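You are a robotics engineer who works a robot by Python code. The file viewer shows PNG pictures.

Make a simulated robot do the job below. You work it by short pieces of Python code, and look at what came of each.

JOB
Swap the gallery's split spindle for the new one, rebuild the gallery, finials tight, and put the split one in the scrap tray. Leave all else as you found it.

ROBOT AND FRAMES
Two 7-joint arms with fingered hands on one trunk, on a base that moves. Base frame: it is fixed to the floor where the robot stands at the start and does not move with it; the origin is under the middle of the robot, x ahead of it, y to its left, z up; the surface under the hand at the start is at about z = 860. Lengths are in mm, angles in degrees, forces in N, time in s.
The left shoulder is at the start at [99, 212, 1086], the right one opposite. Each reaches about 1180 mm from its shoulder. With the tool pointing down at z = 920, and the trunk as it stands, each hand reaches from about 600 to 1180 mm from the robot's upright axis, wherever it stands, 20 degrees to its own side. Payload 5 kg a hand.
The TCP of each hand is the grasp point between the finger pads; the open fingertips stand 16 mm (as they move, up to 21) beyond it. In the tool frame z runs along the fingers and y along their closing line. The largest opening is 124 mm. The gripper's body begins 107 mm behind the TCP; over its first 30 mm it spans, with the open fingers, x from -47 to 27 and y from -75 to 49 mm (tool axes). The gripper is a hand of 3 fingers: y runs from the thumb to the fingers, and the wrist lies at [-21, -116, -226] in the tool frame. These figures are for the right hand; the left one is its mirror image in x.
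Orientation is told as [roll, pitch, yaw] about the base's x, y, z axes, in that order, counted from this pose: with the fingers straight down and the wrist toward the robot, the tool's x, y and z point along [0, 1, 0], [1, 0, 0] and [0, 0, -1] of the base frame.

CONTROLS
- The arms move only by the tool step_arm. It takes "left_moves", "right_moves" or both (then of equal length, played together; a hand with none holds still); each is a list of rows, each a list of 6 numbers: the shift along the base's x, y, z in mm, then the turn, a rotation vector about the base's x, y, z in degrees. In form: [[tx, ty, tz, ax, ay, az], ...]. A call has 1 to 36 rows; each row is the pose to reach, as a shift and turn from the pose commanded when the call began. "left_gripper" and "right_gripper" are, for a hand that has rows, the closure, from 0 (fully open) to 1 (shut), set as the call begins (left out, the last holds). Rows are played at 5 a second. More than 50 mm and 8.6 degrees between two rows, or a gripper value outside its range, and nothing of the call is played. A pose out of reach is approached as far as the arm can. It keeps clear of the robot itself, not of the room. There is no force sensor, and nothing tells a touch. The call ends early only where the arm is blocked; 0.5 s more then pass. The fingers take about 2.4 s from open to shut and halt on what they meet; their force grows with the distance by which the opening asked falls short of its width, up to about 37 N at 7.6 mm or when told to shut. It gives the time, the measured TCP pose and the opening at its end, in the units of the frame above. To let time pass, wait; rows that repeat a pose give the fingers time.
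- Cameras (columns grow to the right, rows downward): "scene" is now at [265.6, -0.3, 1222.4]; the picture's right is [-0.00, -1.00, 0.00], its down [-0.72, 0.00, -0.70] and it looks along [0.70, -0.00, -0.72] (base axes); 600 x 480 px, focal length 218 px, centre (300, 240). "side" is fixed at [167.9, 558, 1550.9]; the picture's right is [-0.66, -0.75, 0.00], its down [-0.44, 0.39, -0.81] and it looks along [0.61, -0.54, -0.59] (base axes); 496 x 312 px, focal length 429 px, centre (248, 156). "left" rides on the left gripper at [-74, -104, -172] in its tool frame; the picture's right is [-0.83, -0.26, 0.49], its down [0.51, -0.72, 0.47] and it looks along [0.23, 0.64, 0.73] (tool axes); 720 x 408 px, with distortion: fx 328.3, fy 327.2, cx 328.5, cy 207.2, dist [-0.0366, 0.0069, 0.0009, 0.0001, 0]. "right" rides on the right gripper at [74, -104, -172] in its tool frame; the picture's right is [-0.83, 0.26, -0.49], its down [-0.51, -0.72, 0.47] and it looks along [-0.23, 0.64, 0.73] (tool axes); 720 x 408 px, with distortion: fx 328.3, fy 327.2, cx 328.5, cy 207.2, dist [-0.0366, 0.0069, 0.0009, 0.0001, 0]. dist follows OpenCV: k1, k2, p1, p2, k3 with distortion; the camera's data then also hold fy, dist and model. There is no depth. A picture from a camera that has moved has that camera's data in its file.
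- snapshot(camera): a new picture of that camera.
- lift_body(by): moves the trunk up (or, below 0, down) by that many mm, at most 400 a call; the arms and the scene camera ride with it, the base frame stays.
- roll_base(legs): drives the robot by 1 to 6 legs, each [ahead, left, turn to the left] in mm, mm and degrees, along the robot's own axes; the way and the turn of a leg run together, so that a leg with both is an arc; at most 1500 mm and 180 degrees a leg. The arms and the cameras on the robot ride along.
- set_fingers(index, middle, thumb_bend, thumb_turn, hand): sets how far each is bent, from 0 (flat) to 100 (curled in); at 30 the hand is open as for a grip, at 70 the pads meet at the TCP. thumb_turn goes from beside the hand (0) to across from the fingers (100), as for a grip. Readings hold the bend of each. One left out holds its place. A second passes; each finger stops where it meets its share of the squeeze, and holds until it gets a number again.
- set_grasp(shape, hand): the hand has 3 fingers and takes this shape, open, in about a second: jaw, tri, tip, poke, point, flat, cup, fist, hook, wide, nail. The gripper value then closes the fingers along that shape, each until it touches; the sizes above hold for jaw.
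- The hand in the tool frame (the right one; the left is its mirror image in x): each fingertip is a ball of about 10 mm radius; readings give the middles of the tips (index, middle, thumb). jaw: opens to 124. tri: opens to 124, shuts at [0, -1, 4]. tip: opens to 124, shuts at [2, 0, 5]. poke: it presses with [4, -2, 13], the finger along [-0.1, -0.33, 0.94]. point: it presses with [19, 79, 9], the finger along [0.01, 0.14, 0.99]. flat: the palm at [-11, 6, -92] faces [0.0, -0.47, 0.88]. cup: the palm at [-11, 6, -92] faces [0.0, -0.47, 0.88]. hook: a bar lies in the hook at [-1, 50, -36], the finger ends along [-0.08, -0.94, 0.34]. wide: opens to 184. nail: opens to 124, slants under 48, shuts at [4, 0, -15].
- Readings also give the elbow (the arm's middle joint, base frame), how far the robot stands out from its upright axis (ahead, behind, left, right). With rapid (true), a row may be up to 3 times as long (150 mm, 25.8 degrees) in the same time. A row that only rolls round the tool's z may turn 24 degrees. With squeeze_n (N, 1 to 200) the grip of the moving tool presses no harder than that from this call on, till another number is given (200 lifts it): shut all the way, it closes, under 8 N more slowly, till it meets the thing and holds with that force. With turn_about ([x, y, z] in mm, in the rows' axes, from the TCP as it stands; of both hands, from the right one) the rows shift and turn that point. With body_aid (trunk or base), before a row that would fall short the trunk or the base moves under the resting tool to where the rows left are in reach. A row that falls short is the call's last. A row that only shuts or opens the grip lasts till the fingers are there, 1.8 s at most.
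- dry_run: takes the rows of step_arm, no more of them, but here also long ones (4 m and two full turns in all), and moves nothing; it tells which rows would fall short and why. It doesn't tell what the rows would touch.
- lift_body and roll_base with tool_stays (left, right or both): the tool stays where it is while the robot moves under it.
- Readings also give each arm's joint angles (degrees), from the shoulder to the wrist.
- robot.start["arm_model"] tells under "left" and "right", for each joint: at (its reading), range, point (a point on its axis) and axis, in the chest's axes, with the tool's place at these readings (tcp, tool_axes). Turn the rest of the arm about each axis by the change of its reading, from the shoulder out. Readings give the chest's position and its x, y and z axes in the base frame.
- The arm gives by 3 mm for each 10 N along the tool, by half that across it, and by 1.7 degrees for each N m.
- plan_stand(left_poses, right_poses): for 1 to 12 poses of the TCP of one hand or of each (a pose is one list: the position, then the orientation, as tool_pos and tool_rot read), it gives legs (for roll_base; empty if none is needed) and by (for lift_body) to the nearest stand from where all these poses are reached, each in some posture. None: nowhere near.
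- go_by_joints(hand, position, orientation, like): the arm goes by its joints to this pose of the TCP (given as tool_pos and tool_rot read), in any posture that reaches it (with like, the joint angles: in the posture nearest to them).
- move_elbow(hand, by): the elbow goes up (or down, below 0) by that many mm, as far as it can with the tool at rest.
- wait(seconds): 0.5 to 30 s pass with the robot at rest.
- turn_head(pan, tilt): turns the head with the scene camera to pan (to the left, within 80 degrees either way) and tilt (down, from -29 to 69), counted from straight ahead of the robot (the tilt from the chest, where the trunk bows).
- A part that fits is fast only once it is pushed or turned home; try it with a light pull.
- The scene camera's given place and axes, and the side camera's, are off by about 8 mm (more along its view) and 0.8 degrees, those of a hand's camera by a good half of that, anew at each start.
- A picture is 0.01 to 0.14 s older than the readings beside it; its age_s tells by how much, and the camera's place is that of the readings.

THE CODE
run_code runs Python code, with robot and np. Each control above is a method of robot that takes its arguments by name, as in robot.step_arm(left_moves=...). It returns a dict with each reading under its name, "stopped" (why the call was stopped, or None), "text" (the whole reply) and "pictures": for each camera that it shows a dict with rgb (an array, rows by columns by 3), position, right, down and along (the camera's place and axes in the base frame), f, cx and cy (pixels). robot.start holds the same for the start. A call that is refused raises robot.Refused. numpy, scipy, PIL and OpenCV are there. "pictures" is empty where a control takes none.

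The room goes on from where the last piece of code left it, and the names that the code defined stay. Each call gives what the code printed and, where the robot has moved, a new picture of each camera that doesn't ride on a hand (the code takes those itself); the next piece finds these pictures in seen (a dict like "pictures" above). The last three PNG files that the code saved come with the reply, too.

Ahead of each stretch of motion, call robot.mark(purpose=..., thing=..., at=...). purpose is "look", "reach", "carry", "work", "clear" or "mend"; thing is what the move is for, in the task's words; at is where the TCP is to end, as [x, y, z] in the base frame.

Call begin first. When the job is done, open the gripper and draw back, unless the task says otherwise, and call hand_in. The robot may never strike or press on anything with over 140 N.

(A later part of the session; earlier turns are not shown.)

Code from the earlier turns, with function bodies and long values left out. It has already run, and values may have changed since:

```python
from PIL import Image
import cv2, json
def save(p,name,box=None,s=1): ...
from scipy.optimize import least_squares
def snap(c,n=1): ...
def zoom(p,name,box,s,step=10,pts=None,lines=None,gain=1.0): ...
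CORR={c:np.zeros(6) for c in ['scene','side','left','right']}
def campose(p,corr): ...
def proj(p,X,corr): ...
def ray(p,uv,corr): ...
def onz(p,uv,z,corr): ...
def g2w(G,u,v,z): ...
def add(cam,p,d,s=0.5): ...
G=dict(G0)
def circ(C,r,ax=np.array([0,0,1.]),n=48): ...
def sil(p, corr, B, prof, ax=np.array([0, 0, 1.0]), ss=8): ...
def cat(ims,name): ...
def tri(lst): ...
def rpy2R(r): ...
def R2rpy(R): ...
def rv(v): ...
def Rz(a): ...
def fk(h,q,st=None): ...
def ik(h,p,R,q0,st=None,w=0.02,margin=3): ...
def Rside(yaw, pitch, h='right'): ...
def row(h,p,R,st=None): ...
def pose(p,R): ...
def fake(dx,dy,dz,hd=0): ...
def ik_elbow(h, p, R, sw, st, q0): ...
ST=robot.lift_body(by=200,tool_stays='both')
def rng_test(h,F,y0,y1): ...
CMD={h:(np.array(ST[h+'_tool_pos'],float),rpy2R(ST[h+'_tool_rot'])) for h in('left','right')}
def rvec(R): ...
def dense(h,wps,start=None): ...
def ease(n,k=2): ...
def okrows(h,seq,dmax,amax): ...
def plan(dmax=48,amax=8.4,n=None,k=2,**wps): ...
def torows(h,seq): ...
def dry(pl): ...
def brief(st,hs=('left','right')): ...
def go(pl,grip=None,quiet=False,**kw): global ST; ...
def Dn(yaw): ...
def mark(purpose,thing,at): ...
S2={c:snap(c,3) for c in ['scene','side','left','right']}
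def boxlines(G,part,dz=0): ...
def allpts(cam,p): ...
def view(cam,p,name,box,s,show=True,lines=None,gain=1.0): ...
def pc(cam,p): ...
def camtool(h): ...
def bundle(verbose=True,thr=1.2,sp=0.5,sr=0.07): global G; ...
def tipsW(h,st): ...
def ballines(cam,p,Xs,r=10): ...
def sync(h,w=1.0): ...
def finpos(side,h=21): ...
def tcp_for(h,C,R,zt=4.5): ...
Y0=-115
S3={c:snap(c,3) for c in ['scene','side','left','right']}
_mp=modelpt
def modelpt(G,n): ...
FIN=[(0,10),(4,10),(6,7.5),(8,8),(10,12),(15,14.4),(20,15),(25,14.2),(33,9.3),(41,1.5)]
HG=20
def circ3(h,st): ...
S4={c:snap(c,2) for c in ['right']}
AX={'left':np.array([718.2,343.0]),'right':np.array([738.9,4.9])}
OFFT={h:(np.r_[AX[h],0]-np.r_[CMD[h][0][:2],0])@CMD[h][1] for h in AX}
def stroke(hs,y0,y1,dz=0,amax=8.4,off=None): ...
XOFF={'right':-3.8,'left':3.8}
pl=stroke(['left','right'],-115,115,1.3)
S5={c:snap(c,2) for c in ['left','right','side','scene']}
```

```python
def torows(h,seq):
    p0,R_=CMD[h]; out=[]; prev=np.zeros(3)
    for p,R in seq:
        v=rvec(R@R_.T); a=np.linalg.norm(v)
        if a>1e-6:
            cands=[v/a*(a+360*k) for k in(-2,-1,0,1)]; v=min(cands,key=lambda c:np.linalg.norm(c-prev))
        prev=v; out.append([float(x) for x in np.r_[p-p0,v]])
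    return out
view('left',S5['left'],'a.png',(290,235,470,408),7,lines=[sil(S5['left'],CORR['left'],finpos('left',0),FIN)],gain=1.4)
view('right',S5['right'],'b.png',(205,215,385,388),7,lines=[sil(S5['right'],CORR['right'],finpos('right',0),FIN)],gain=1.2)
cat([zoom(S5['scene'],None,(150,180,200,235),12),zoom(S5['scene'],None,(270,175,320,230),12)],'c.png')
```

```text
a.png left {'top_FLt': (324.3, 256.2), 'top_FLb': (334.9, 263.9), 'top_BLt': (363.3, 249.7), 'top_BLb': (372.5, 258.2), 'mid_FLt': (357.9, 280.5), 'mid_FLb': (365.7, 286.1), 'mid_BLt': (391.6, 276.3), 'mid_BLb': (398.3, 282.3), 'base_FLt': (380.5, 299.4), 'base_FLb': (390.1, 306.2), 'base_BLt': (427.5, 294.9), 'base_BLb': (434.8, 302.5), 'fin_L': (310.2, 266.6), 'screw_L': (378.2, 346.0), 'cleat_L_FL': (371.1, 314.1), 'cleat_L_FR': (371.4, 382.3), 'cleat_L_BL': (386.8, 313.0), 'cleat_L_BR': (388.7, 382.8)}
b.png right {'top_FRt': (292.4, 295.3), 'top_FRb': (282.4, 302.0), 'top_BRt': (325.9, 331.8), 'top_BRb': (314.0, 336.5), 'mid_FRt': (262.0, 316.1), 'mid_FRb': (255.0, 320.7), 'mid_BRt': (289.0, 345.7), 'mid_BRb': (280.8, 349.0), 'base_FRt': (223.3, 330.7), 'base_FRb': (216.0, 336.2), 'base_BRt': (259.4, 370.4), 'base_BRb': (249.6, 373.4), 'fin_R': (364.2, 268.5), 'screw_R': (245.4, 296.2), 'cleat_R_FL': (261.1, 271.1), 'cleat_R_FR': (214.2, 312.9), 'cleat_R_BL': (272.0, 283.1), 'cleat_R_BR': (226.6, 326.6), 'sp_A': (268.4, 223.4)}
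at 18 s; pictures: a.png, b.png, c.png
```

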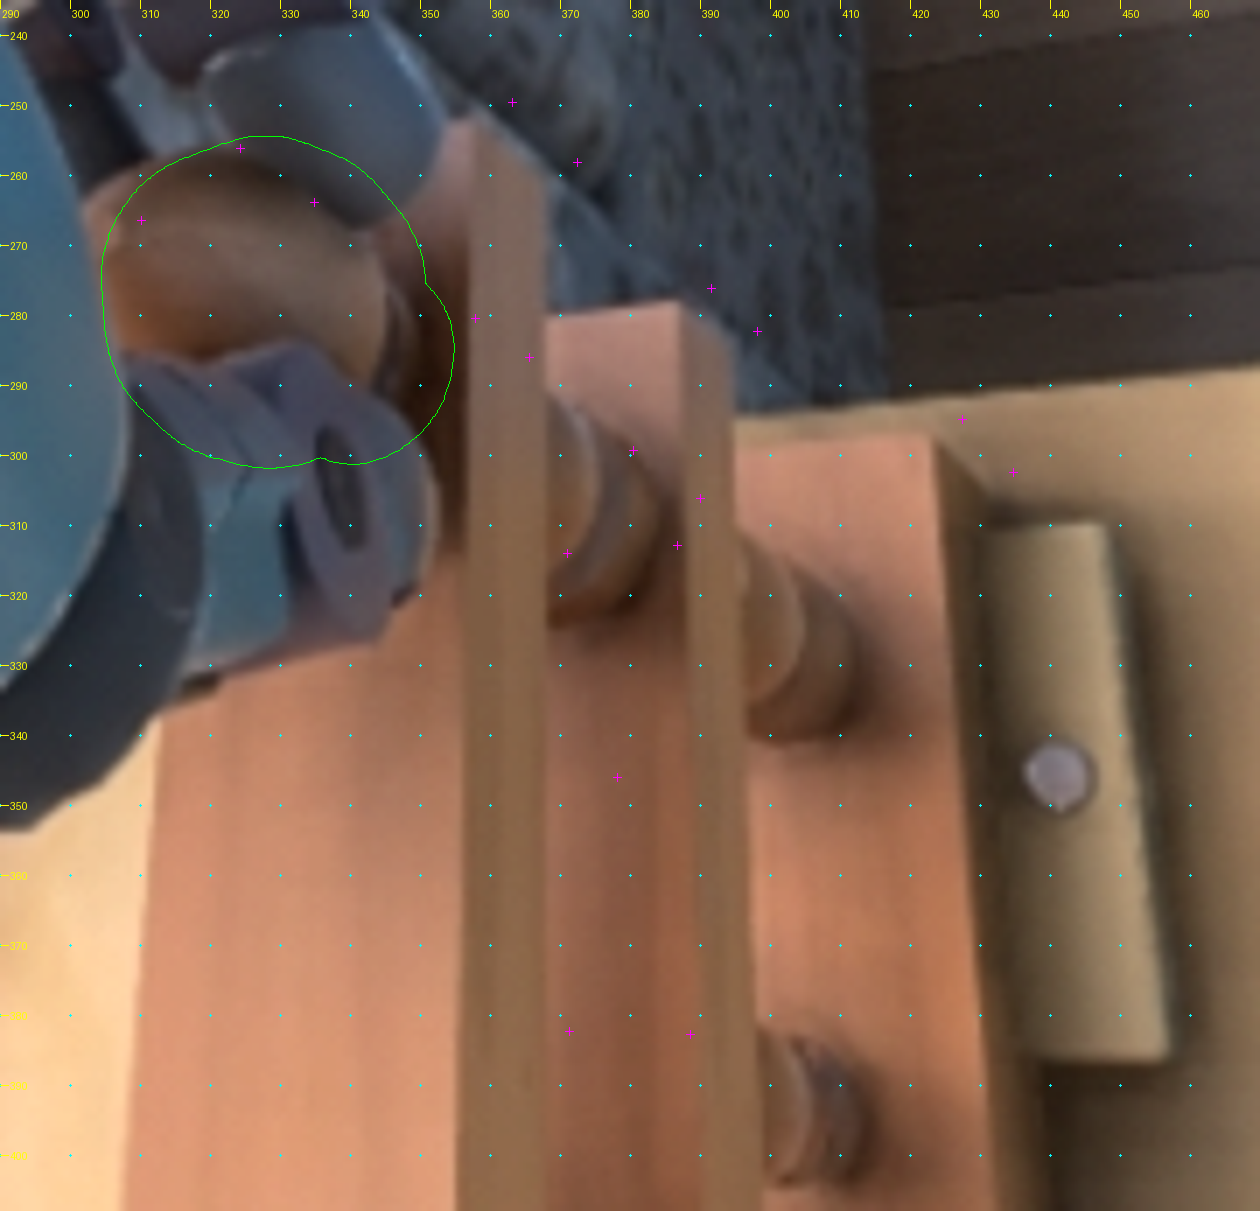

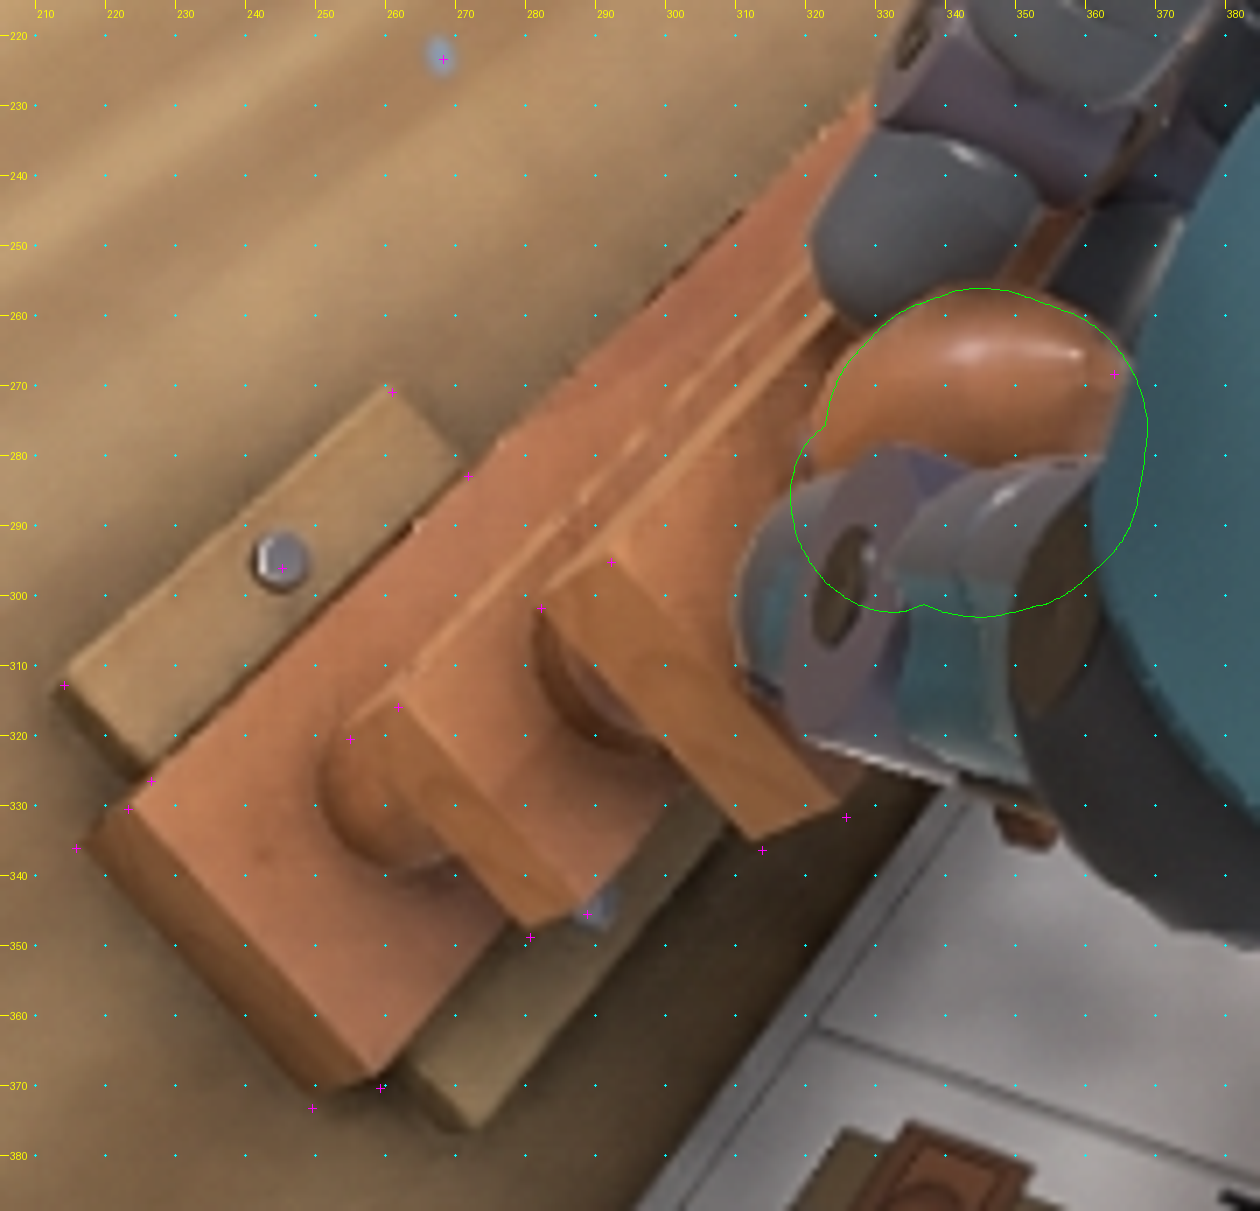

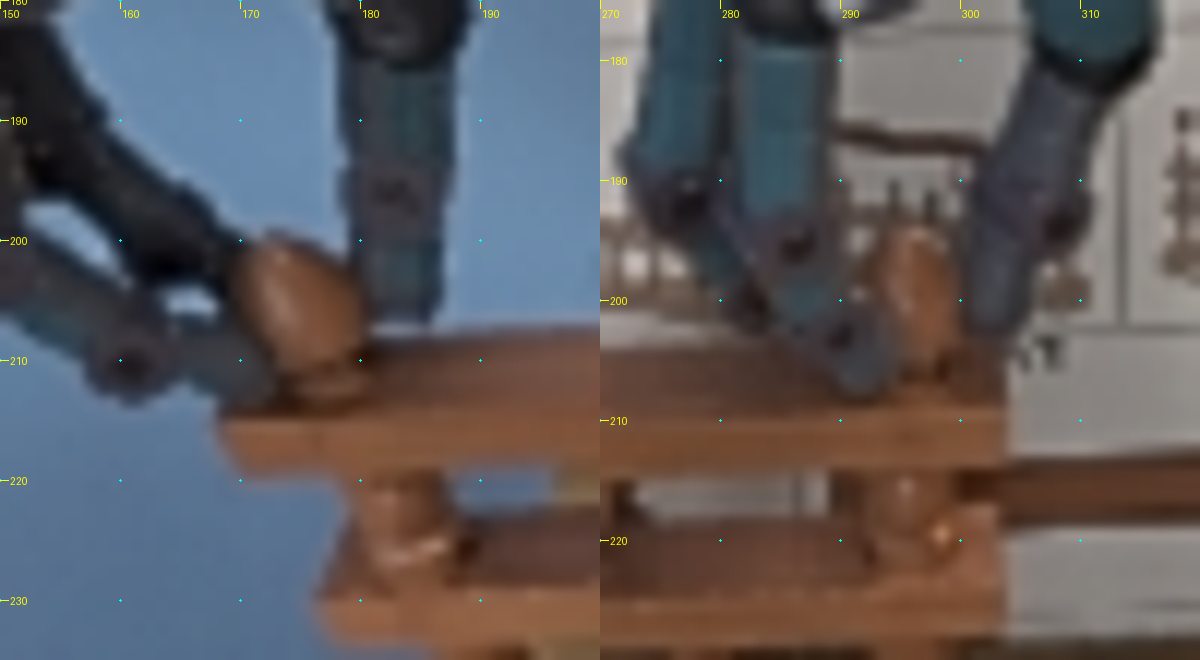

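```python
add('left',S5['left'],dict(top_BLt=(357.5,251.7),top_BLb=(367.7,260),mid_BLt=(387,277.8),mid_BLb=(394.3,283.7),base_BLt=(423,296.8),bscrew_L=(441.5,345.8),bcleat_L_BL=(446.5,309.5),bcleat_L_BR=(455.5,386.3)),0.6)
add('right',S5['right'],dict(top_FRt=(292.6,294),top_FRb=(282,301),top_BRt=(325,329.5),top_BRb=(312.8,335.2),mid_FRt=(262,314.7),mid_BRt=(288.3,343.8),mid_BRb=(280.2,347.5),base_FRt=(223.5,329.8),base_BRt=(258.6,368.6),base_BRb=(249.3,371.7),screw_R=(245,295.2),cleat_R_FL=(260.5,269.7),cleat_R_FR=(214.3,311.5),sp_A=(268,222.9),sp_blue=(89.7,225.8),bcleat_R_BR=(273.3,375.5)),0.6)
bundle(sp=0.7,sr=0.1)
for h in('left','right'):
    R=rpy2R(ST[h+'_tool_rot']); print(h,finpos(h).round(1),'in tool',((finpos(h)-ST[h+'_tool_pos'])@R).round(1))
def finview(h,p,box,s,dzs=(0,),gain=1.3,cam=None):
    cam=cam or h
    return zoom(p,None,box,s,lines=[sil(p,pc(cam,p),finpos(h,dz),FIN) for dz in dzs],gain=gain)
cat([finview('left',S5['left'],(295,245,365,310),10),finview('right',S5['right'],(305,245,375,310),10)],'a.png')
```

```text
gx=727.3(0.4) gy=173.8(0.4) th=3.7(0.1) z0=859.9(1.0) Lb=199.8(0.4) Wb=25.1(0.2) Zb=889.0(1.0) Lm=194.8(0.3) Wm=15.5(0.2) Zm0=949.9(1.0) Zm1=966.6(0.9) Lt=194.9(0.3) Wt=15.8(0.1) Zt0=1008.0(0.9) Zt1=1024.9(0.8) Lr=169.5(0.4) Zf=1065.8(0.9) cu=154.9(0.3) cl=34.5(0.2) cv=43.8(0.2) cz=871.5(1.0) sv=34.9(0.3) sz=873.8(1.1) rx=705.5(0.9) ry=-235.9(1.0) rth=3.7(0.3) rp=40.1(0.2) rz=879.7(1.1) f_pBRx=822.8(0.9) f_pBRy=-173.2(1.1) f_pBRz=864.1(1.5) f_tipx=719.5(1.3) f_tipy=-435.9(1.8) f_tipz=948.4(1.3) f_pTRx=971.4(2.4) f_pTRy=-161.6(1.7) f_pTRz=1125.4(1.5)
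scene [ 1.99  0.89 15.58 -0.16  0.36  0.22] [1.36 1.68 1.29 0.18 0.14 0.13]
side [ 6.32  3.66  9.46  0.37  0.15 -0.33] [2.24 1.9  1.84 0.11 0.13 0.1 ]
left [-4.01  0.6  -0.29  0.23 -0.07 -0.  ] [0.71 0.67 1.07 0.12 0.12 0.1 ]
right [-3.67  0.84 -1.99  0.1  -0.25 -0.32] [0.58 0.54 0.91 0.1  0.1  0.1 ]
  pn scene [ 0.04  0.02  0.07 -0.01  0.01  0.01]
  pn left [-0.23 -0.11 -0.28  0.05 -0.01  0.07]
  pn right [ 0.43  0.14  0.26 -0.01  0.09  0.01]
  pn left [ 0.68  0.13  0.47 -0.02  0.03 -0.  ]
  pn right [-0.48  0.   -0.05  0.03 -0.07  0.03]
  pn right [ 0.92  0.06  0.13  0.02  0.03 -0.1 ]
  pn left [ 0.62 -0.5  -0.07  0.05  0.08 -0.08]
  pn right [ 0.23 -0.11 -0.46 -0.03  0.03  0.  ]
left base_BLt [-1.  -0.9]
left cleat_R_FL [1.5 0.7]
right top_FRt [ 1.8 -0.6]
right mid_FRt [ 0.8 -1.1]
right mid_FRb [-1.2  0.8]
right cleat_R_BR [ 0.9 -1. ]
tip left [-0.5  0.9]
tip left [-1.7 -0.1]
tip right [-1.7 -0.3]
tip right [-0.4  0.3]
left [ 716.3  342.9 1045.9] in tool [6.  1.9 3.5]
right [ 738.4    4.7 1045.9] in tool [-5.3  1.7  4.5]
at 18 s; pictures: a.png
```

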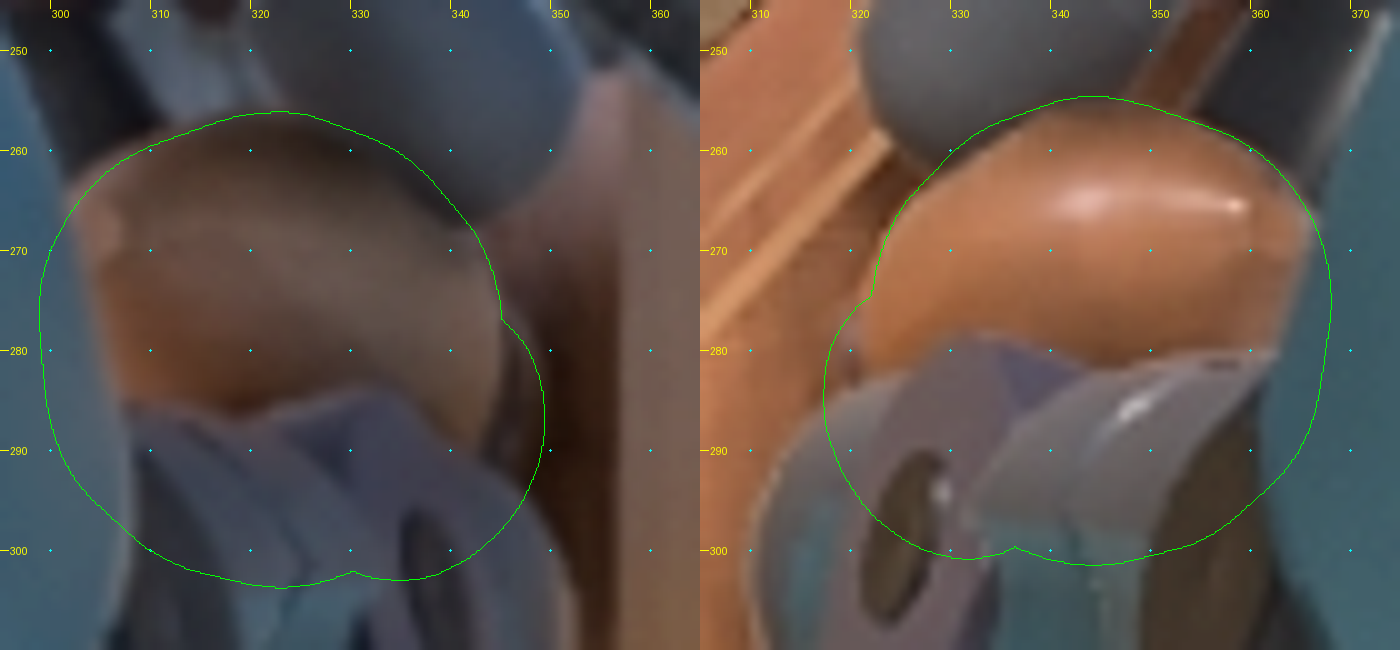

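```python
AX={'left':np.array([716.8,342.9]),'right':np.array([738.4,4.9])}
def swing(hs,y0,y1,zs,amax=16):
    pl={}
    n=1
    while np.max(np.abs(np.diff(np.r_[0,ease(n)])))*abs(y1-y0)>amax: n+=1
    u=ease(n)
    for h in hs:
        o=np.array([XOFF[h],-0.5,0]); c=np.r_[AX[h],zs[h]]
        ys=y0+(y1-y0)*u
        pl[h]=[CMD[h],(c,Dn(ys[0]))]+[(c,Dn(y)) for y in ys[1:-1]]+[(c-Dn(y1)@o,Dn(y1))]
    return pl
zs={h:CMD[h][0][2]+0.5 for h in AX}
pl=swing(['left','right'],115,-115,zs); print(len(pl['left']),dry(pl))
mark('work','finials',pl['left'][-1][0])
try:
    go(pl,grip=dict(left=0.58,right=0.58))
except robot.Refused as e: print('refused',e)
S6={c:snap(c,3) for c in ['right','side','scene']}; S6['st']=ST
cat([zoom(S3['right'],None,(285,240,375,315),8,gain=1.4),zoom(S6['right'],None,(285,240,375,315),8,gain=1.4)],'a.png')
cat([zoom(S3['side'],None,(108,188,140,228),16,gain=1.2),zoom(S6['side'],None,(108,188,140,228),16,gain=1.2)],'b.png')
```

```text
18 ['every row is in reach']
left t 23.3 pos [ 712.4  342.5 1050.9] rot [0.1, -0.3, -115.3] err [-0.7 -1.6  0.6] [-0.31  0.04 -0.3 ] open 50.7 elbow [362.8, 581.5, 1300.4] q [117, 55, -98, 79, 130, -88, -94] tips [[-8.8, 35.2, 5.4], [15.4, 36.0, 5.3], [-0.2, -36.8, 3.5]]
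right t 23.3 pos [ 741.3    2.3 1049.8] rot [0.1, 0.2, -114.8] err [-0.3 -0.5 -0.5] [ 0.14 -0.17  0.2 ] open 52.6 elbow [518.5, -216.6, 1427.6] q [132, 4, -123, 73, 115, -104, 172] tips [[7.3, 36.0, 4.9], [-16.1, 36.0, 4.6], [0.5, -37.5, 2.8]]
at 23 s; pictures: scene, side, a.png, b.png
```

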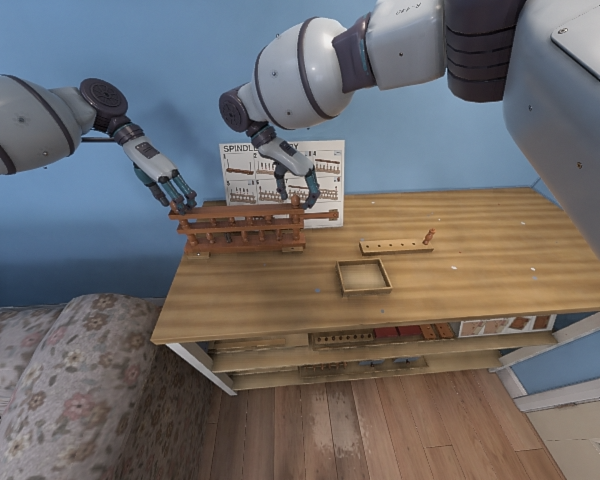

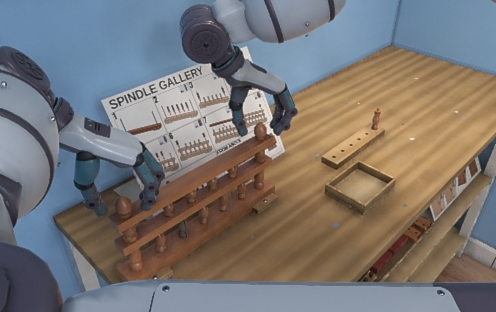

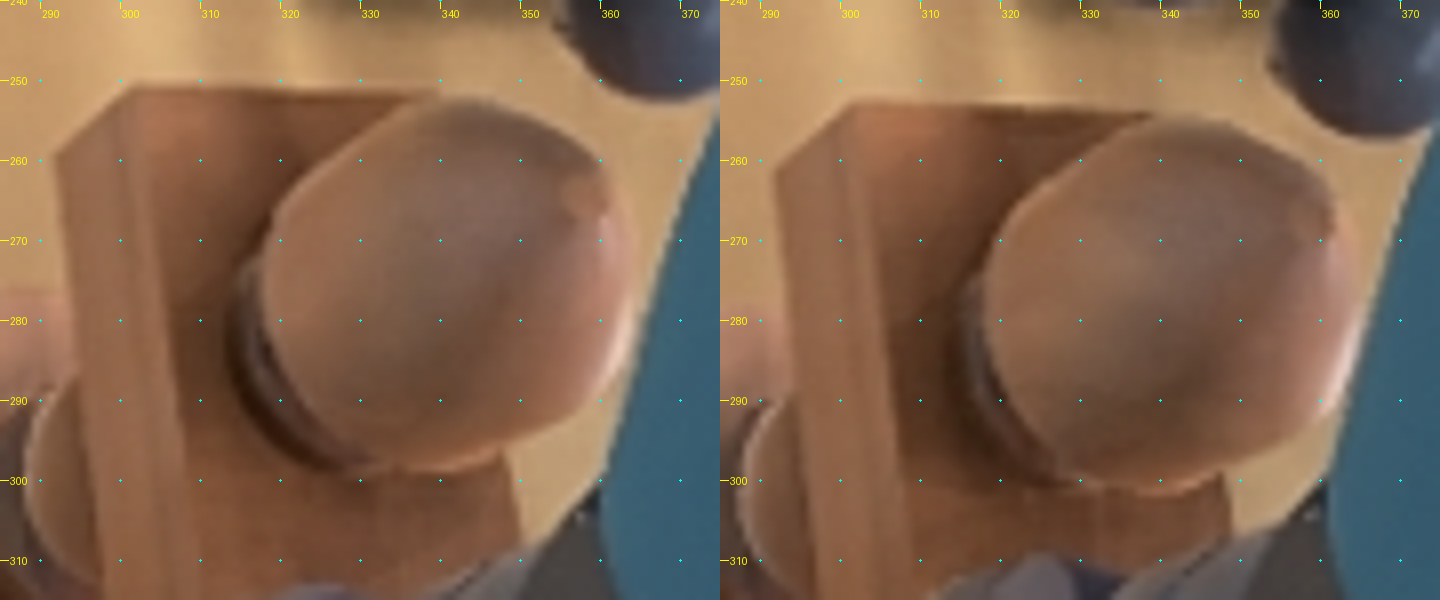

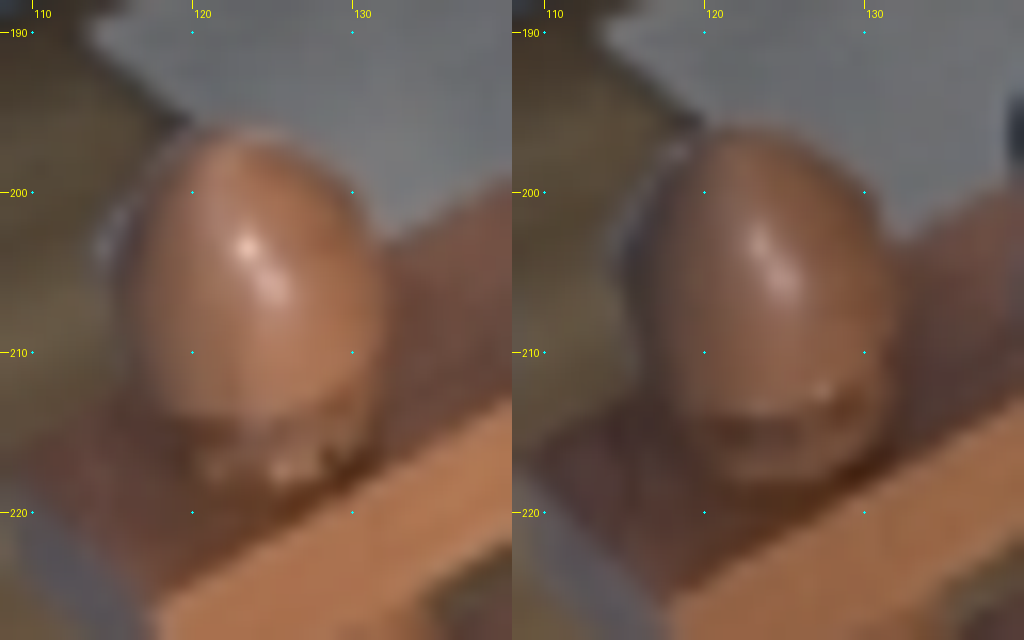

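```python
def shift(a,b,box,mask=None):
    # subpixel shift of b against a in box (gain and offset free)
    from scipy.ndimage import map_coordinates,gaussian_filter
    A=a['rgb'].astype(float); B=b['rgb'].astype(float)
    yy,xx=np.mgrid[box[1]:box[3],box[0]:box[2]]
    def f(d):
        r=[]
        for c in range(3):
            u=A[yy,xx,c].ravel(); v=map_coordinates(B[...,c],[yy+d[1],xx+d[0]],order=3).ravel()
            M=np.c_[v,np.ones_like(v)]; r.append(u-M@np.linalg.lstsq(M,u,rcond=None)[0])
        return np.concatenate(r)
    return least_squares(f,[0.01,0.01],diff_step=None,x_scale=1).x.round(2)
print(shift(S3['side'],S6['side'],(118,193,133,204)),shift(S3['side'],S6['side'],(254,120,267,131)))
print((proj(S3['side'],[finpos('left',42),finpos('right',42)],CORR['side'])-proj(S3['side'],[finpos('left',41),finpos('right',41)],CORR['side'])).round(2))
HG=19
def grip_and_turn(hs,y0,y1,dz,sq):
    pl=stroke(hs,y0,y1,dz)
    for h in hs: pl[h]=[CMD[h]]+pl[h]
    d=dry(pl)
    if d!=['every row is in reach']: print(d); return False
    mark('work','finials',pl[hs[0]][-1][0])
    ok=go(pl,grip={h:1 for h in hs},squeeze_n=sq)
    for h in hs: print(h,circ3(h,ST),ST[h+'_bend'])
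    return ok
grip_and_turn(['left','right'],-115,115,3.0,18)
S7={c:snap(c,2) for c in ['left','right','side','scene']}; S7['st']=ST
cat([zoom(S5['left'],None,(290,235,380,335),7,gain=1.4),zoom(S7['left'],None,(290,235,380,335),7,gain=1.4)],'a.png')
cat([zoom(S5['right'],None,(275,235,375,345),7,gain=1.2),zoom(S7['right'],None,(275,235,375,345),7,gain=1.2)],'b.png')
```

```text
[0.29 0.28] [ 0.03 -0.14]
[[-0.1  -0.45]
 [ 0.01 -0.4 ]]
left t 31.5 pos [ 720.8  344.8 1053.3] rot [-0.1, 0.0, 115.3] err [ 0.8 -0.2 -0. ] [ 0.04 -0.09  0.3 ] open 16.5 elbow [421.8, 501.8, 1397.0] q [133, 41, -120, 92, 92, -108, 160] tips [[-9.0, 15.2, 5.3], [15.9, 17.5, 5.3], [-0.4, -21.9, 3.4]]
right t 31.5 pos [ 736.6    1.9 1053.1] rot [-0.2, -0.1, 115.2] err [ 1.9 -1.8 -0.2] [ 0.18 -0.14  0.2 ] open 18.8 elbow [495.9, -411.5, 1307.7] q [117, 29, -96, 80, 129, -72, -72] tips [[8.8, 15.7, 4.0], [-15.2, 16.6, 4.4], [0.7, -21.2, 3.2]]
left (array([ 5.1, -1.1]), np.float64(21.5), array([ 716.7,  341.7, 1048.6])) [67.0, 65.0, 63.0, 100.0]
right (array([-3.8, -0.9]), np.float64(20.8), array([ 740.5,    2.8, 1049.2])) [66.0, 66.0, 63.0, 100.0]
at 31 s; pictures: scene, side, a.png, b.png
```

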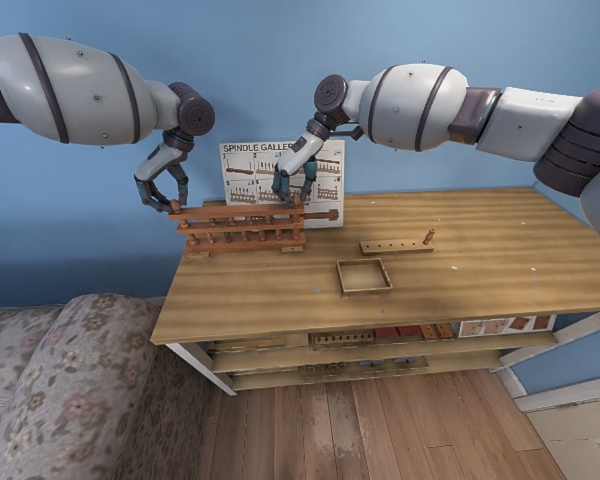

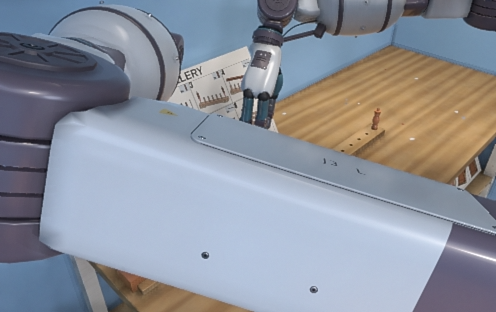

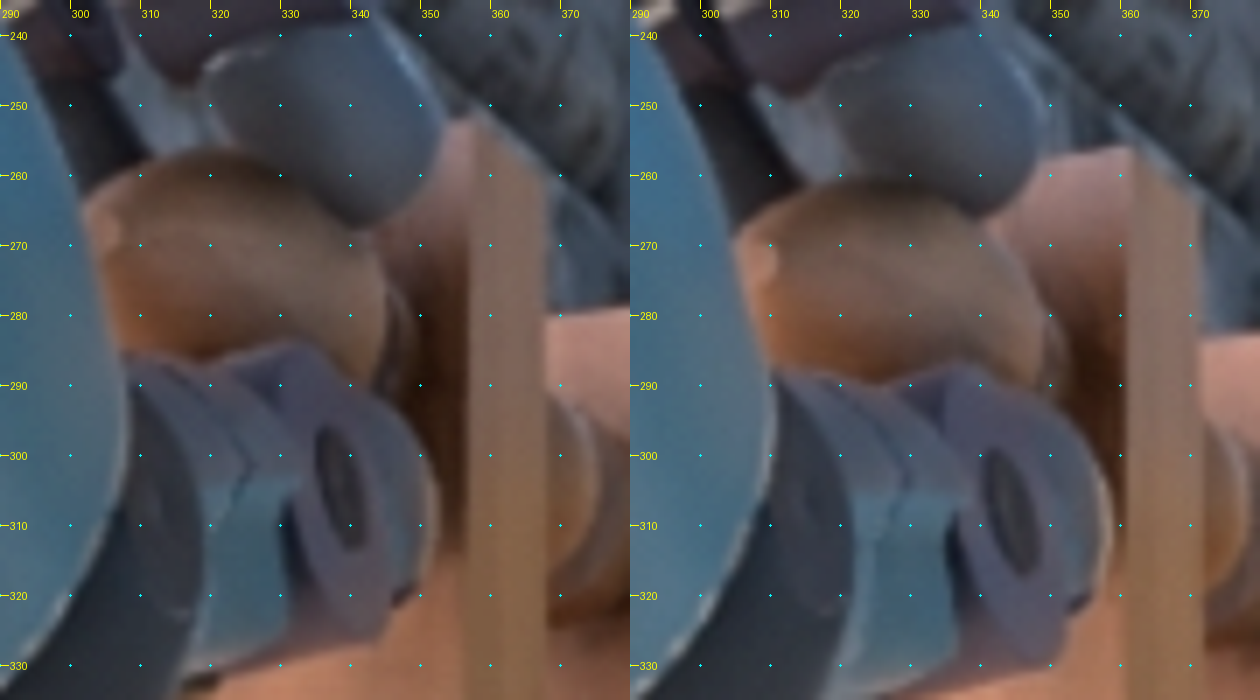

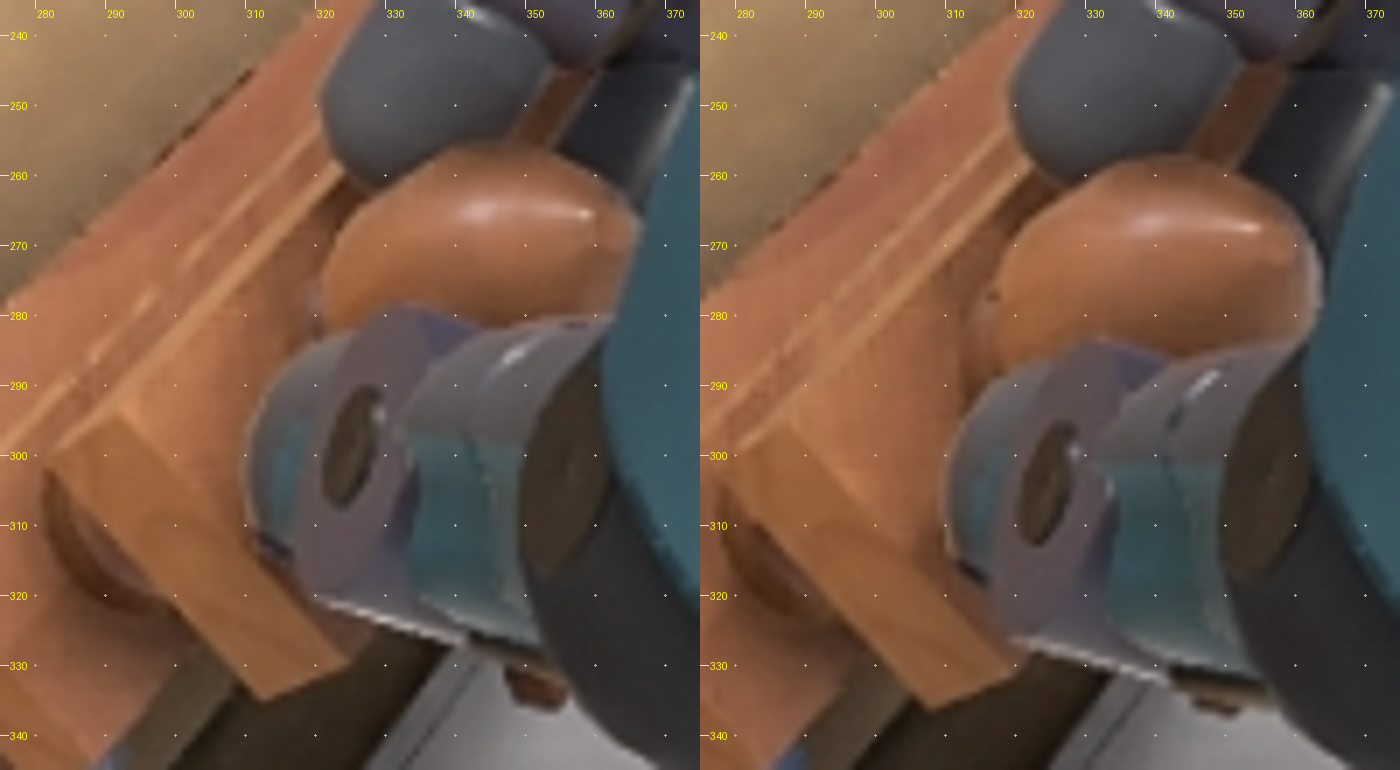

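```python
def back(hs,y0,y1,hg):
    zs={h:G['Zt1']+(hg[h] if isinstance(hg,dict) else hg)+4.5 for h in hs}
    pl=swing(hs,y0,y1,zs); d=dry(pl)
    if d!=['every row is in reach']: print(d); return False
    mark('work','finials',pl[hs[0]][-1][0])
    return go(pl,grip={h:0.58 for h in hs})
back(['left','right'],115,-115,20)
S8={c:snap(c,4) for c in ['right','left','side','scene']}; S8['st']=ST
def enh(p,box,s):
    a=p['rgb'][box[1]:box[3],box[0]:box[2]].astype(np.float32); a=cv2.resize(a,None,fx=s,fy=s,interpolation=cv2.INTER_CUBIC)
    g=np.log(a+5); hp=g-cv2.GaussianBlur(g,(0,0),4*s)
    return Image.fromarray(np.clip(128+hp*900,0,255).astype(np.uint8))
cat([zoom(q['right'],None,(295,243,370,310),7,gain=1.4) for q in(S3,S6,S8)],'a.png')
cat([enh(q['right'],(310,245,370,310),8) for q in(S3,S6,S8)],'b.png')
save(S8['left'],'c.png',None,2)
```

```text
left t 37.0 pos [ 714.   344.4 1050.2] rot [0.1, 0.0, -114.7] err [0.9 0.3 0.8] [-0.04 -0.09  0.3 ] open 49.9 elbow [361.5, 581.9, 1305.3] q [117, 55, -98, 79, 130, -88, -93] tips [[-9.0, 34.7, 5.1], [15.8, 34.2, 5.6], [-0.1, -37.1, 4.6]]
right t 37.0 pos [ 742.     4.3 1049.5] rot [-0.1, -0.2, -114.8] err [0.4 1.5 0.1] [-0.14  0.17  0.2 ] open 52.5 elbow [521.3, -216.3, 1422.6] q [132, 4, -123, 73, 115, -105, 172] tips [[9.1, 34.5, 5.2], [-15.7, 36.2, 4.8], [0.0, -36.1, 2.7]]
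at 37 s; pictures: scene, side, a.png, b.png, c.png
```

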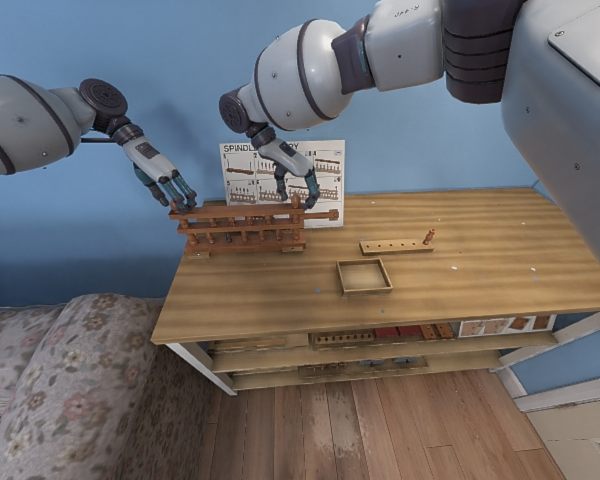

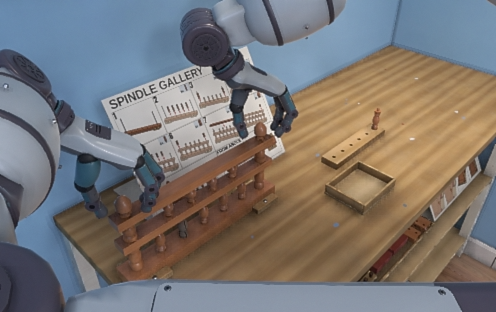

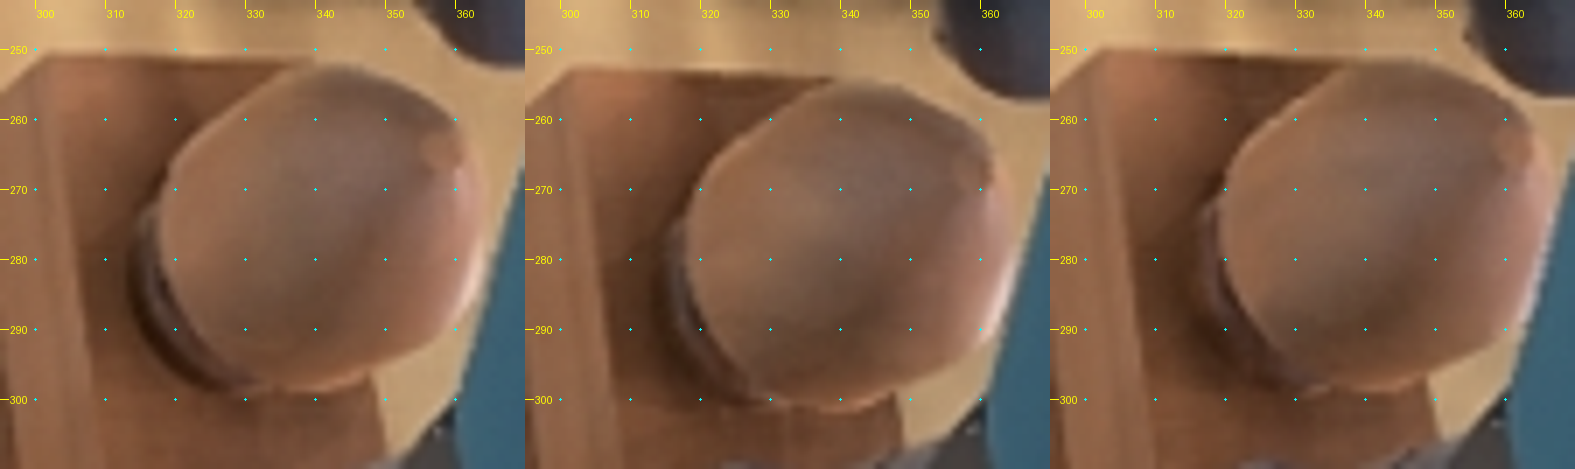

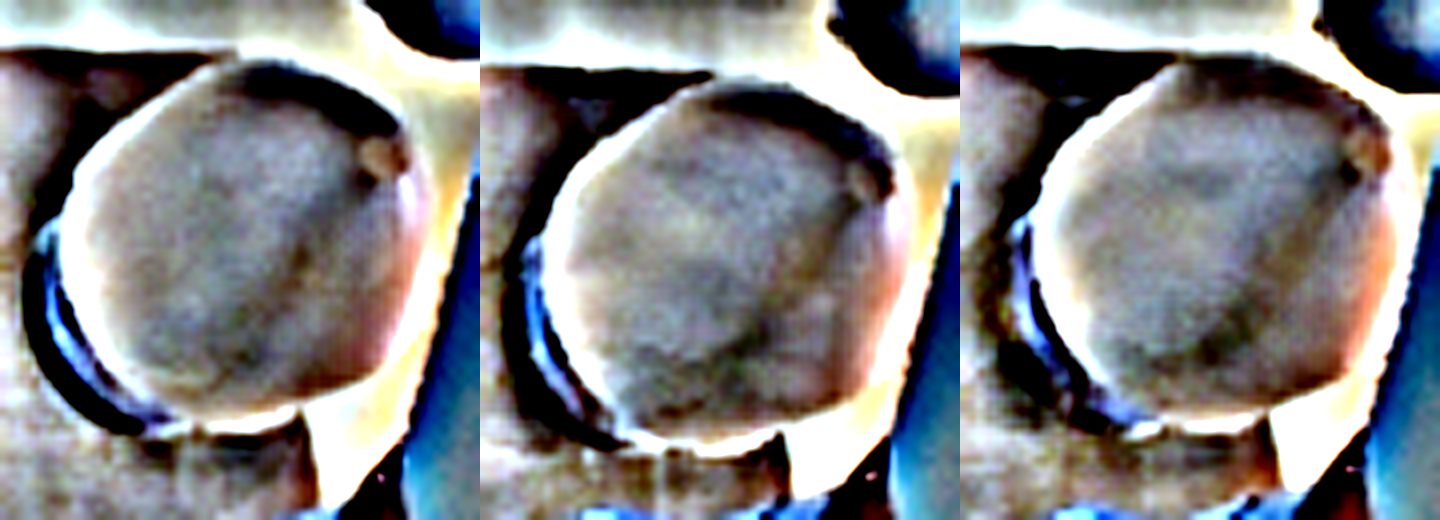

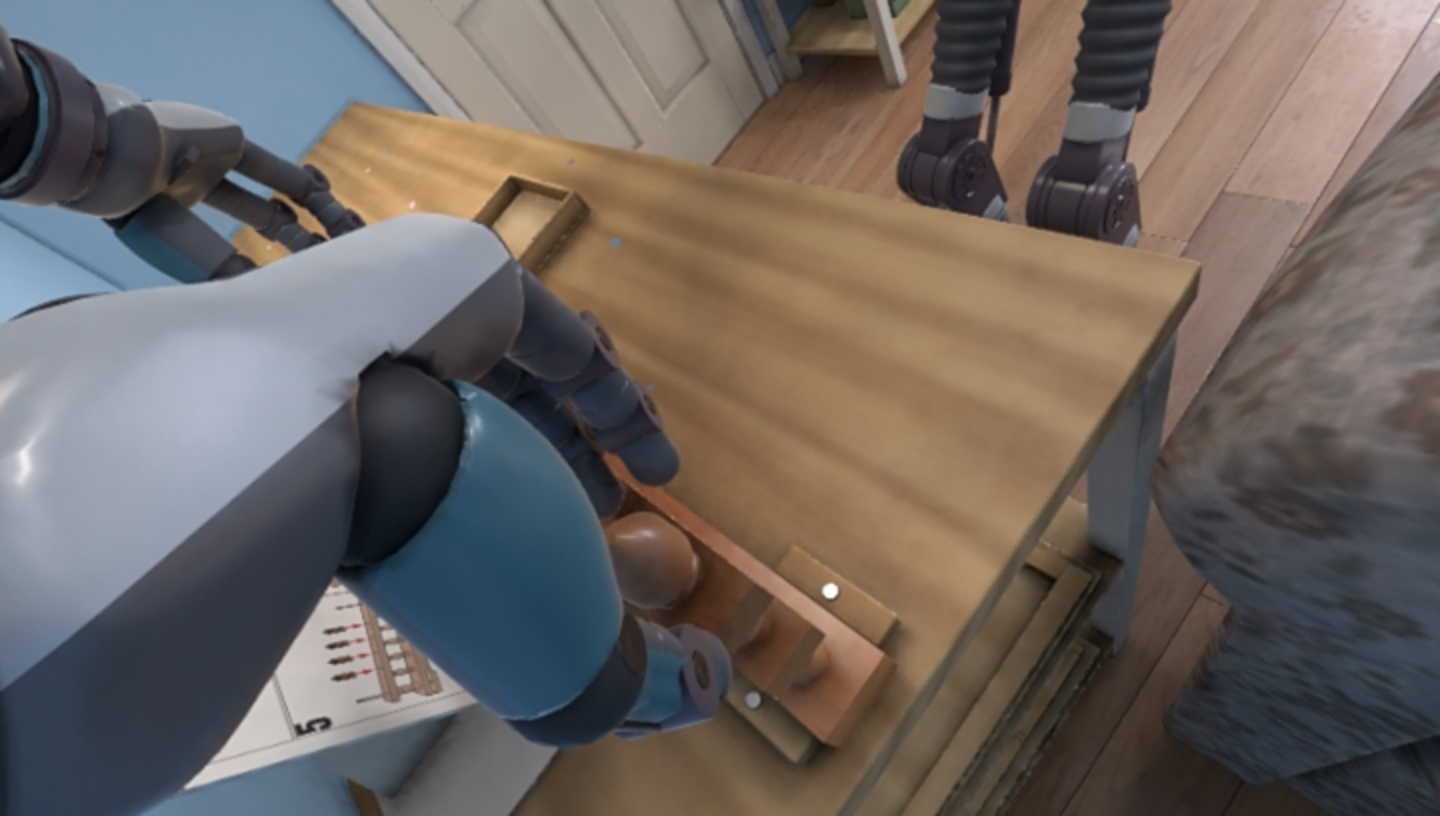

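```python
grip_and_turn(['left','right'],-115,115,3.5,18)
S9={c:snap(c,2) for c in ['left','right','scene']}; S9['st']=ST
cat([zoom(q['left'],None,(290,235,380,335),7,gain=1.4) for q in(S7,S9)],'a.png')
cat([zoom(q['right'],None,(275,235,375,345),7,gain=1.2) for q in(S7,S9)],'b.png')
```

```text
left t 45.3 pos [ 722.   345.6 1053.5] rot [-0.2, 0.0, 115.0] err [2.  0.6 0.6] [ 0.08 -0.18 -0.  ] open 16.2 elbow [423.0, 501.6, 1400.0] q [132, 41, -121, 92, 92, -108, 160] tips [[-9.4, 15.2, 4.8], [16.5, 17.0, 5.2], [-0.7, -21.9, 3.1]]
right t 45.3 pos [ 733.8    1.3 1053.3] rot [0.3, 0.2, 115.1] err [-0.9 -2.4  0.4] [-0.31  0.19  0.1 ] open 17.7 elbow [492.1, -413.6, 1303.6] q [116, 29, -96, 79, 128, -72, -72] tips [[8.8, 15.1, 2.9], [-16.0, 19.7, 5.2], [3.4, -19.4, 2.4]]
left (array([ 4.7, -1.1]), np.float64(21.5), array([ 718.2,  342.6, 1049.1])) [67.0, 65.0, 63.0, 100.0]
right (array([-6.9, -0.1]), np.float64(21.8), array([ 740. ,    4.1, 1049.8])) [68.0, 64.0, 64.0, 100.0]
at 45 s; pictures: scene, side, a.png, b.png
```

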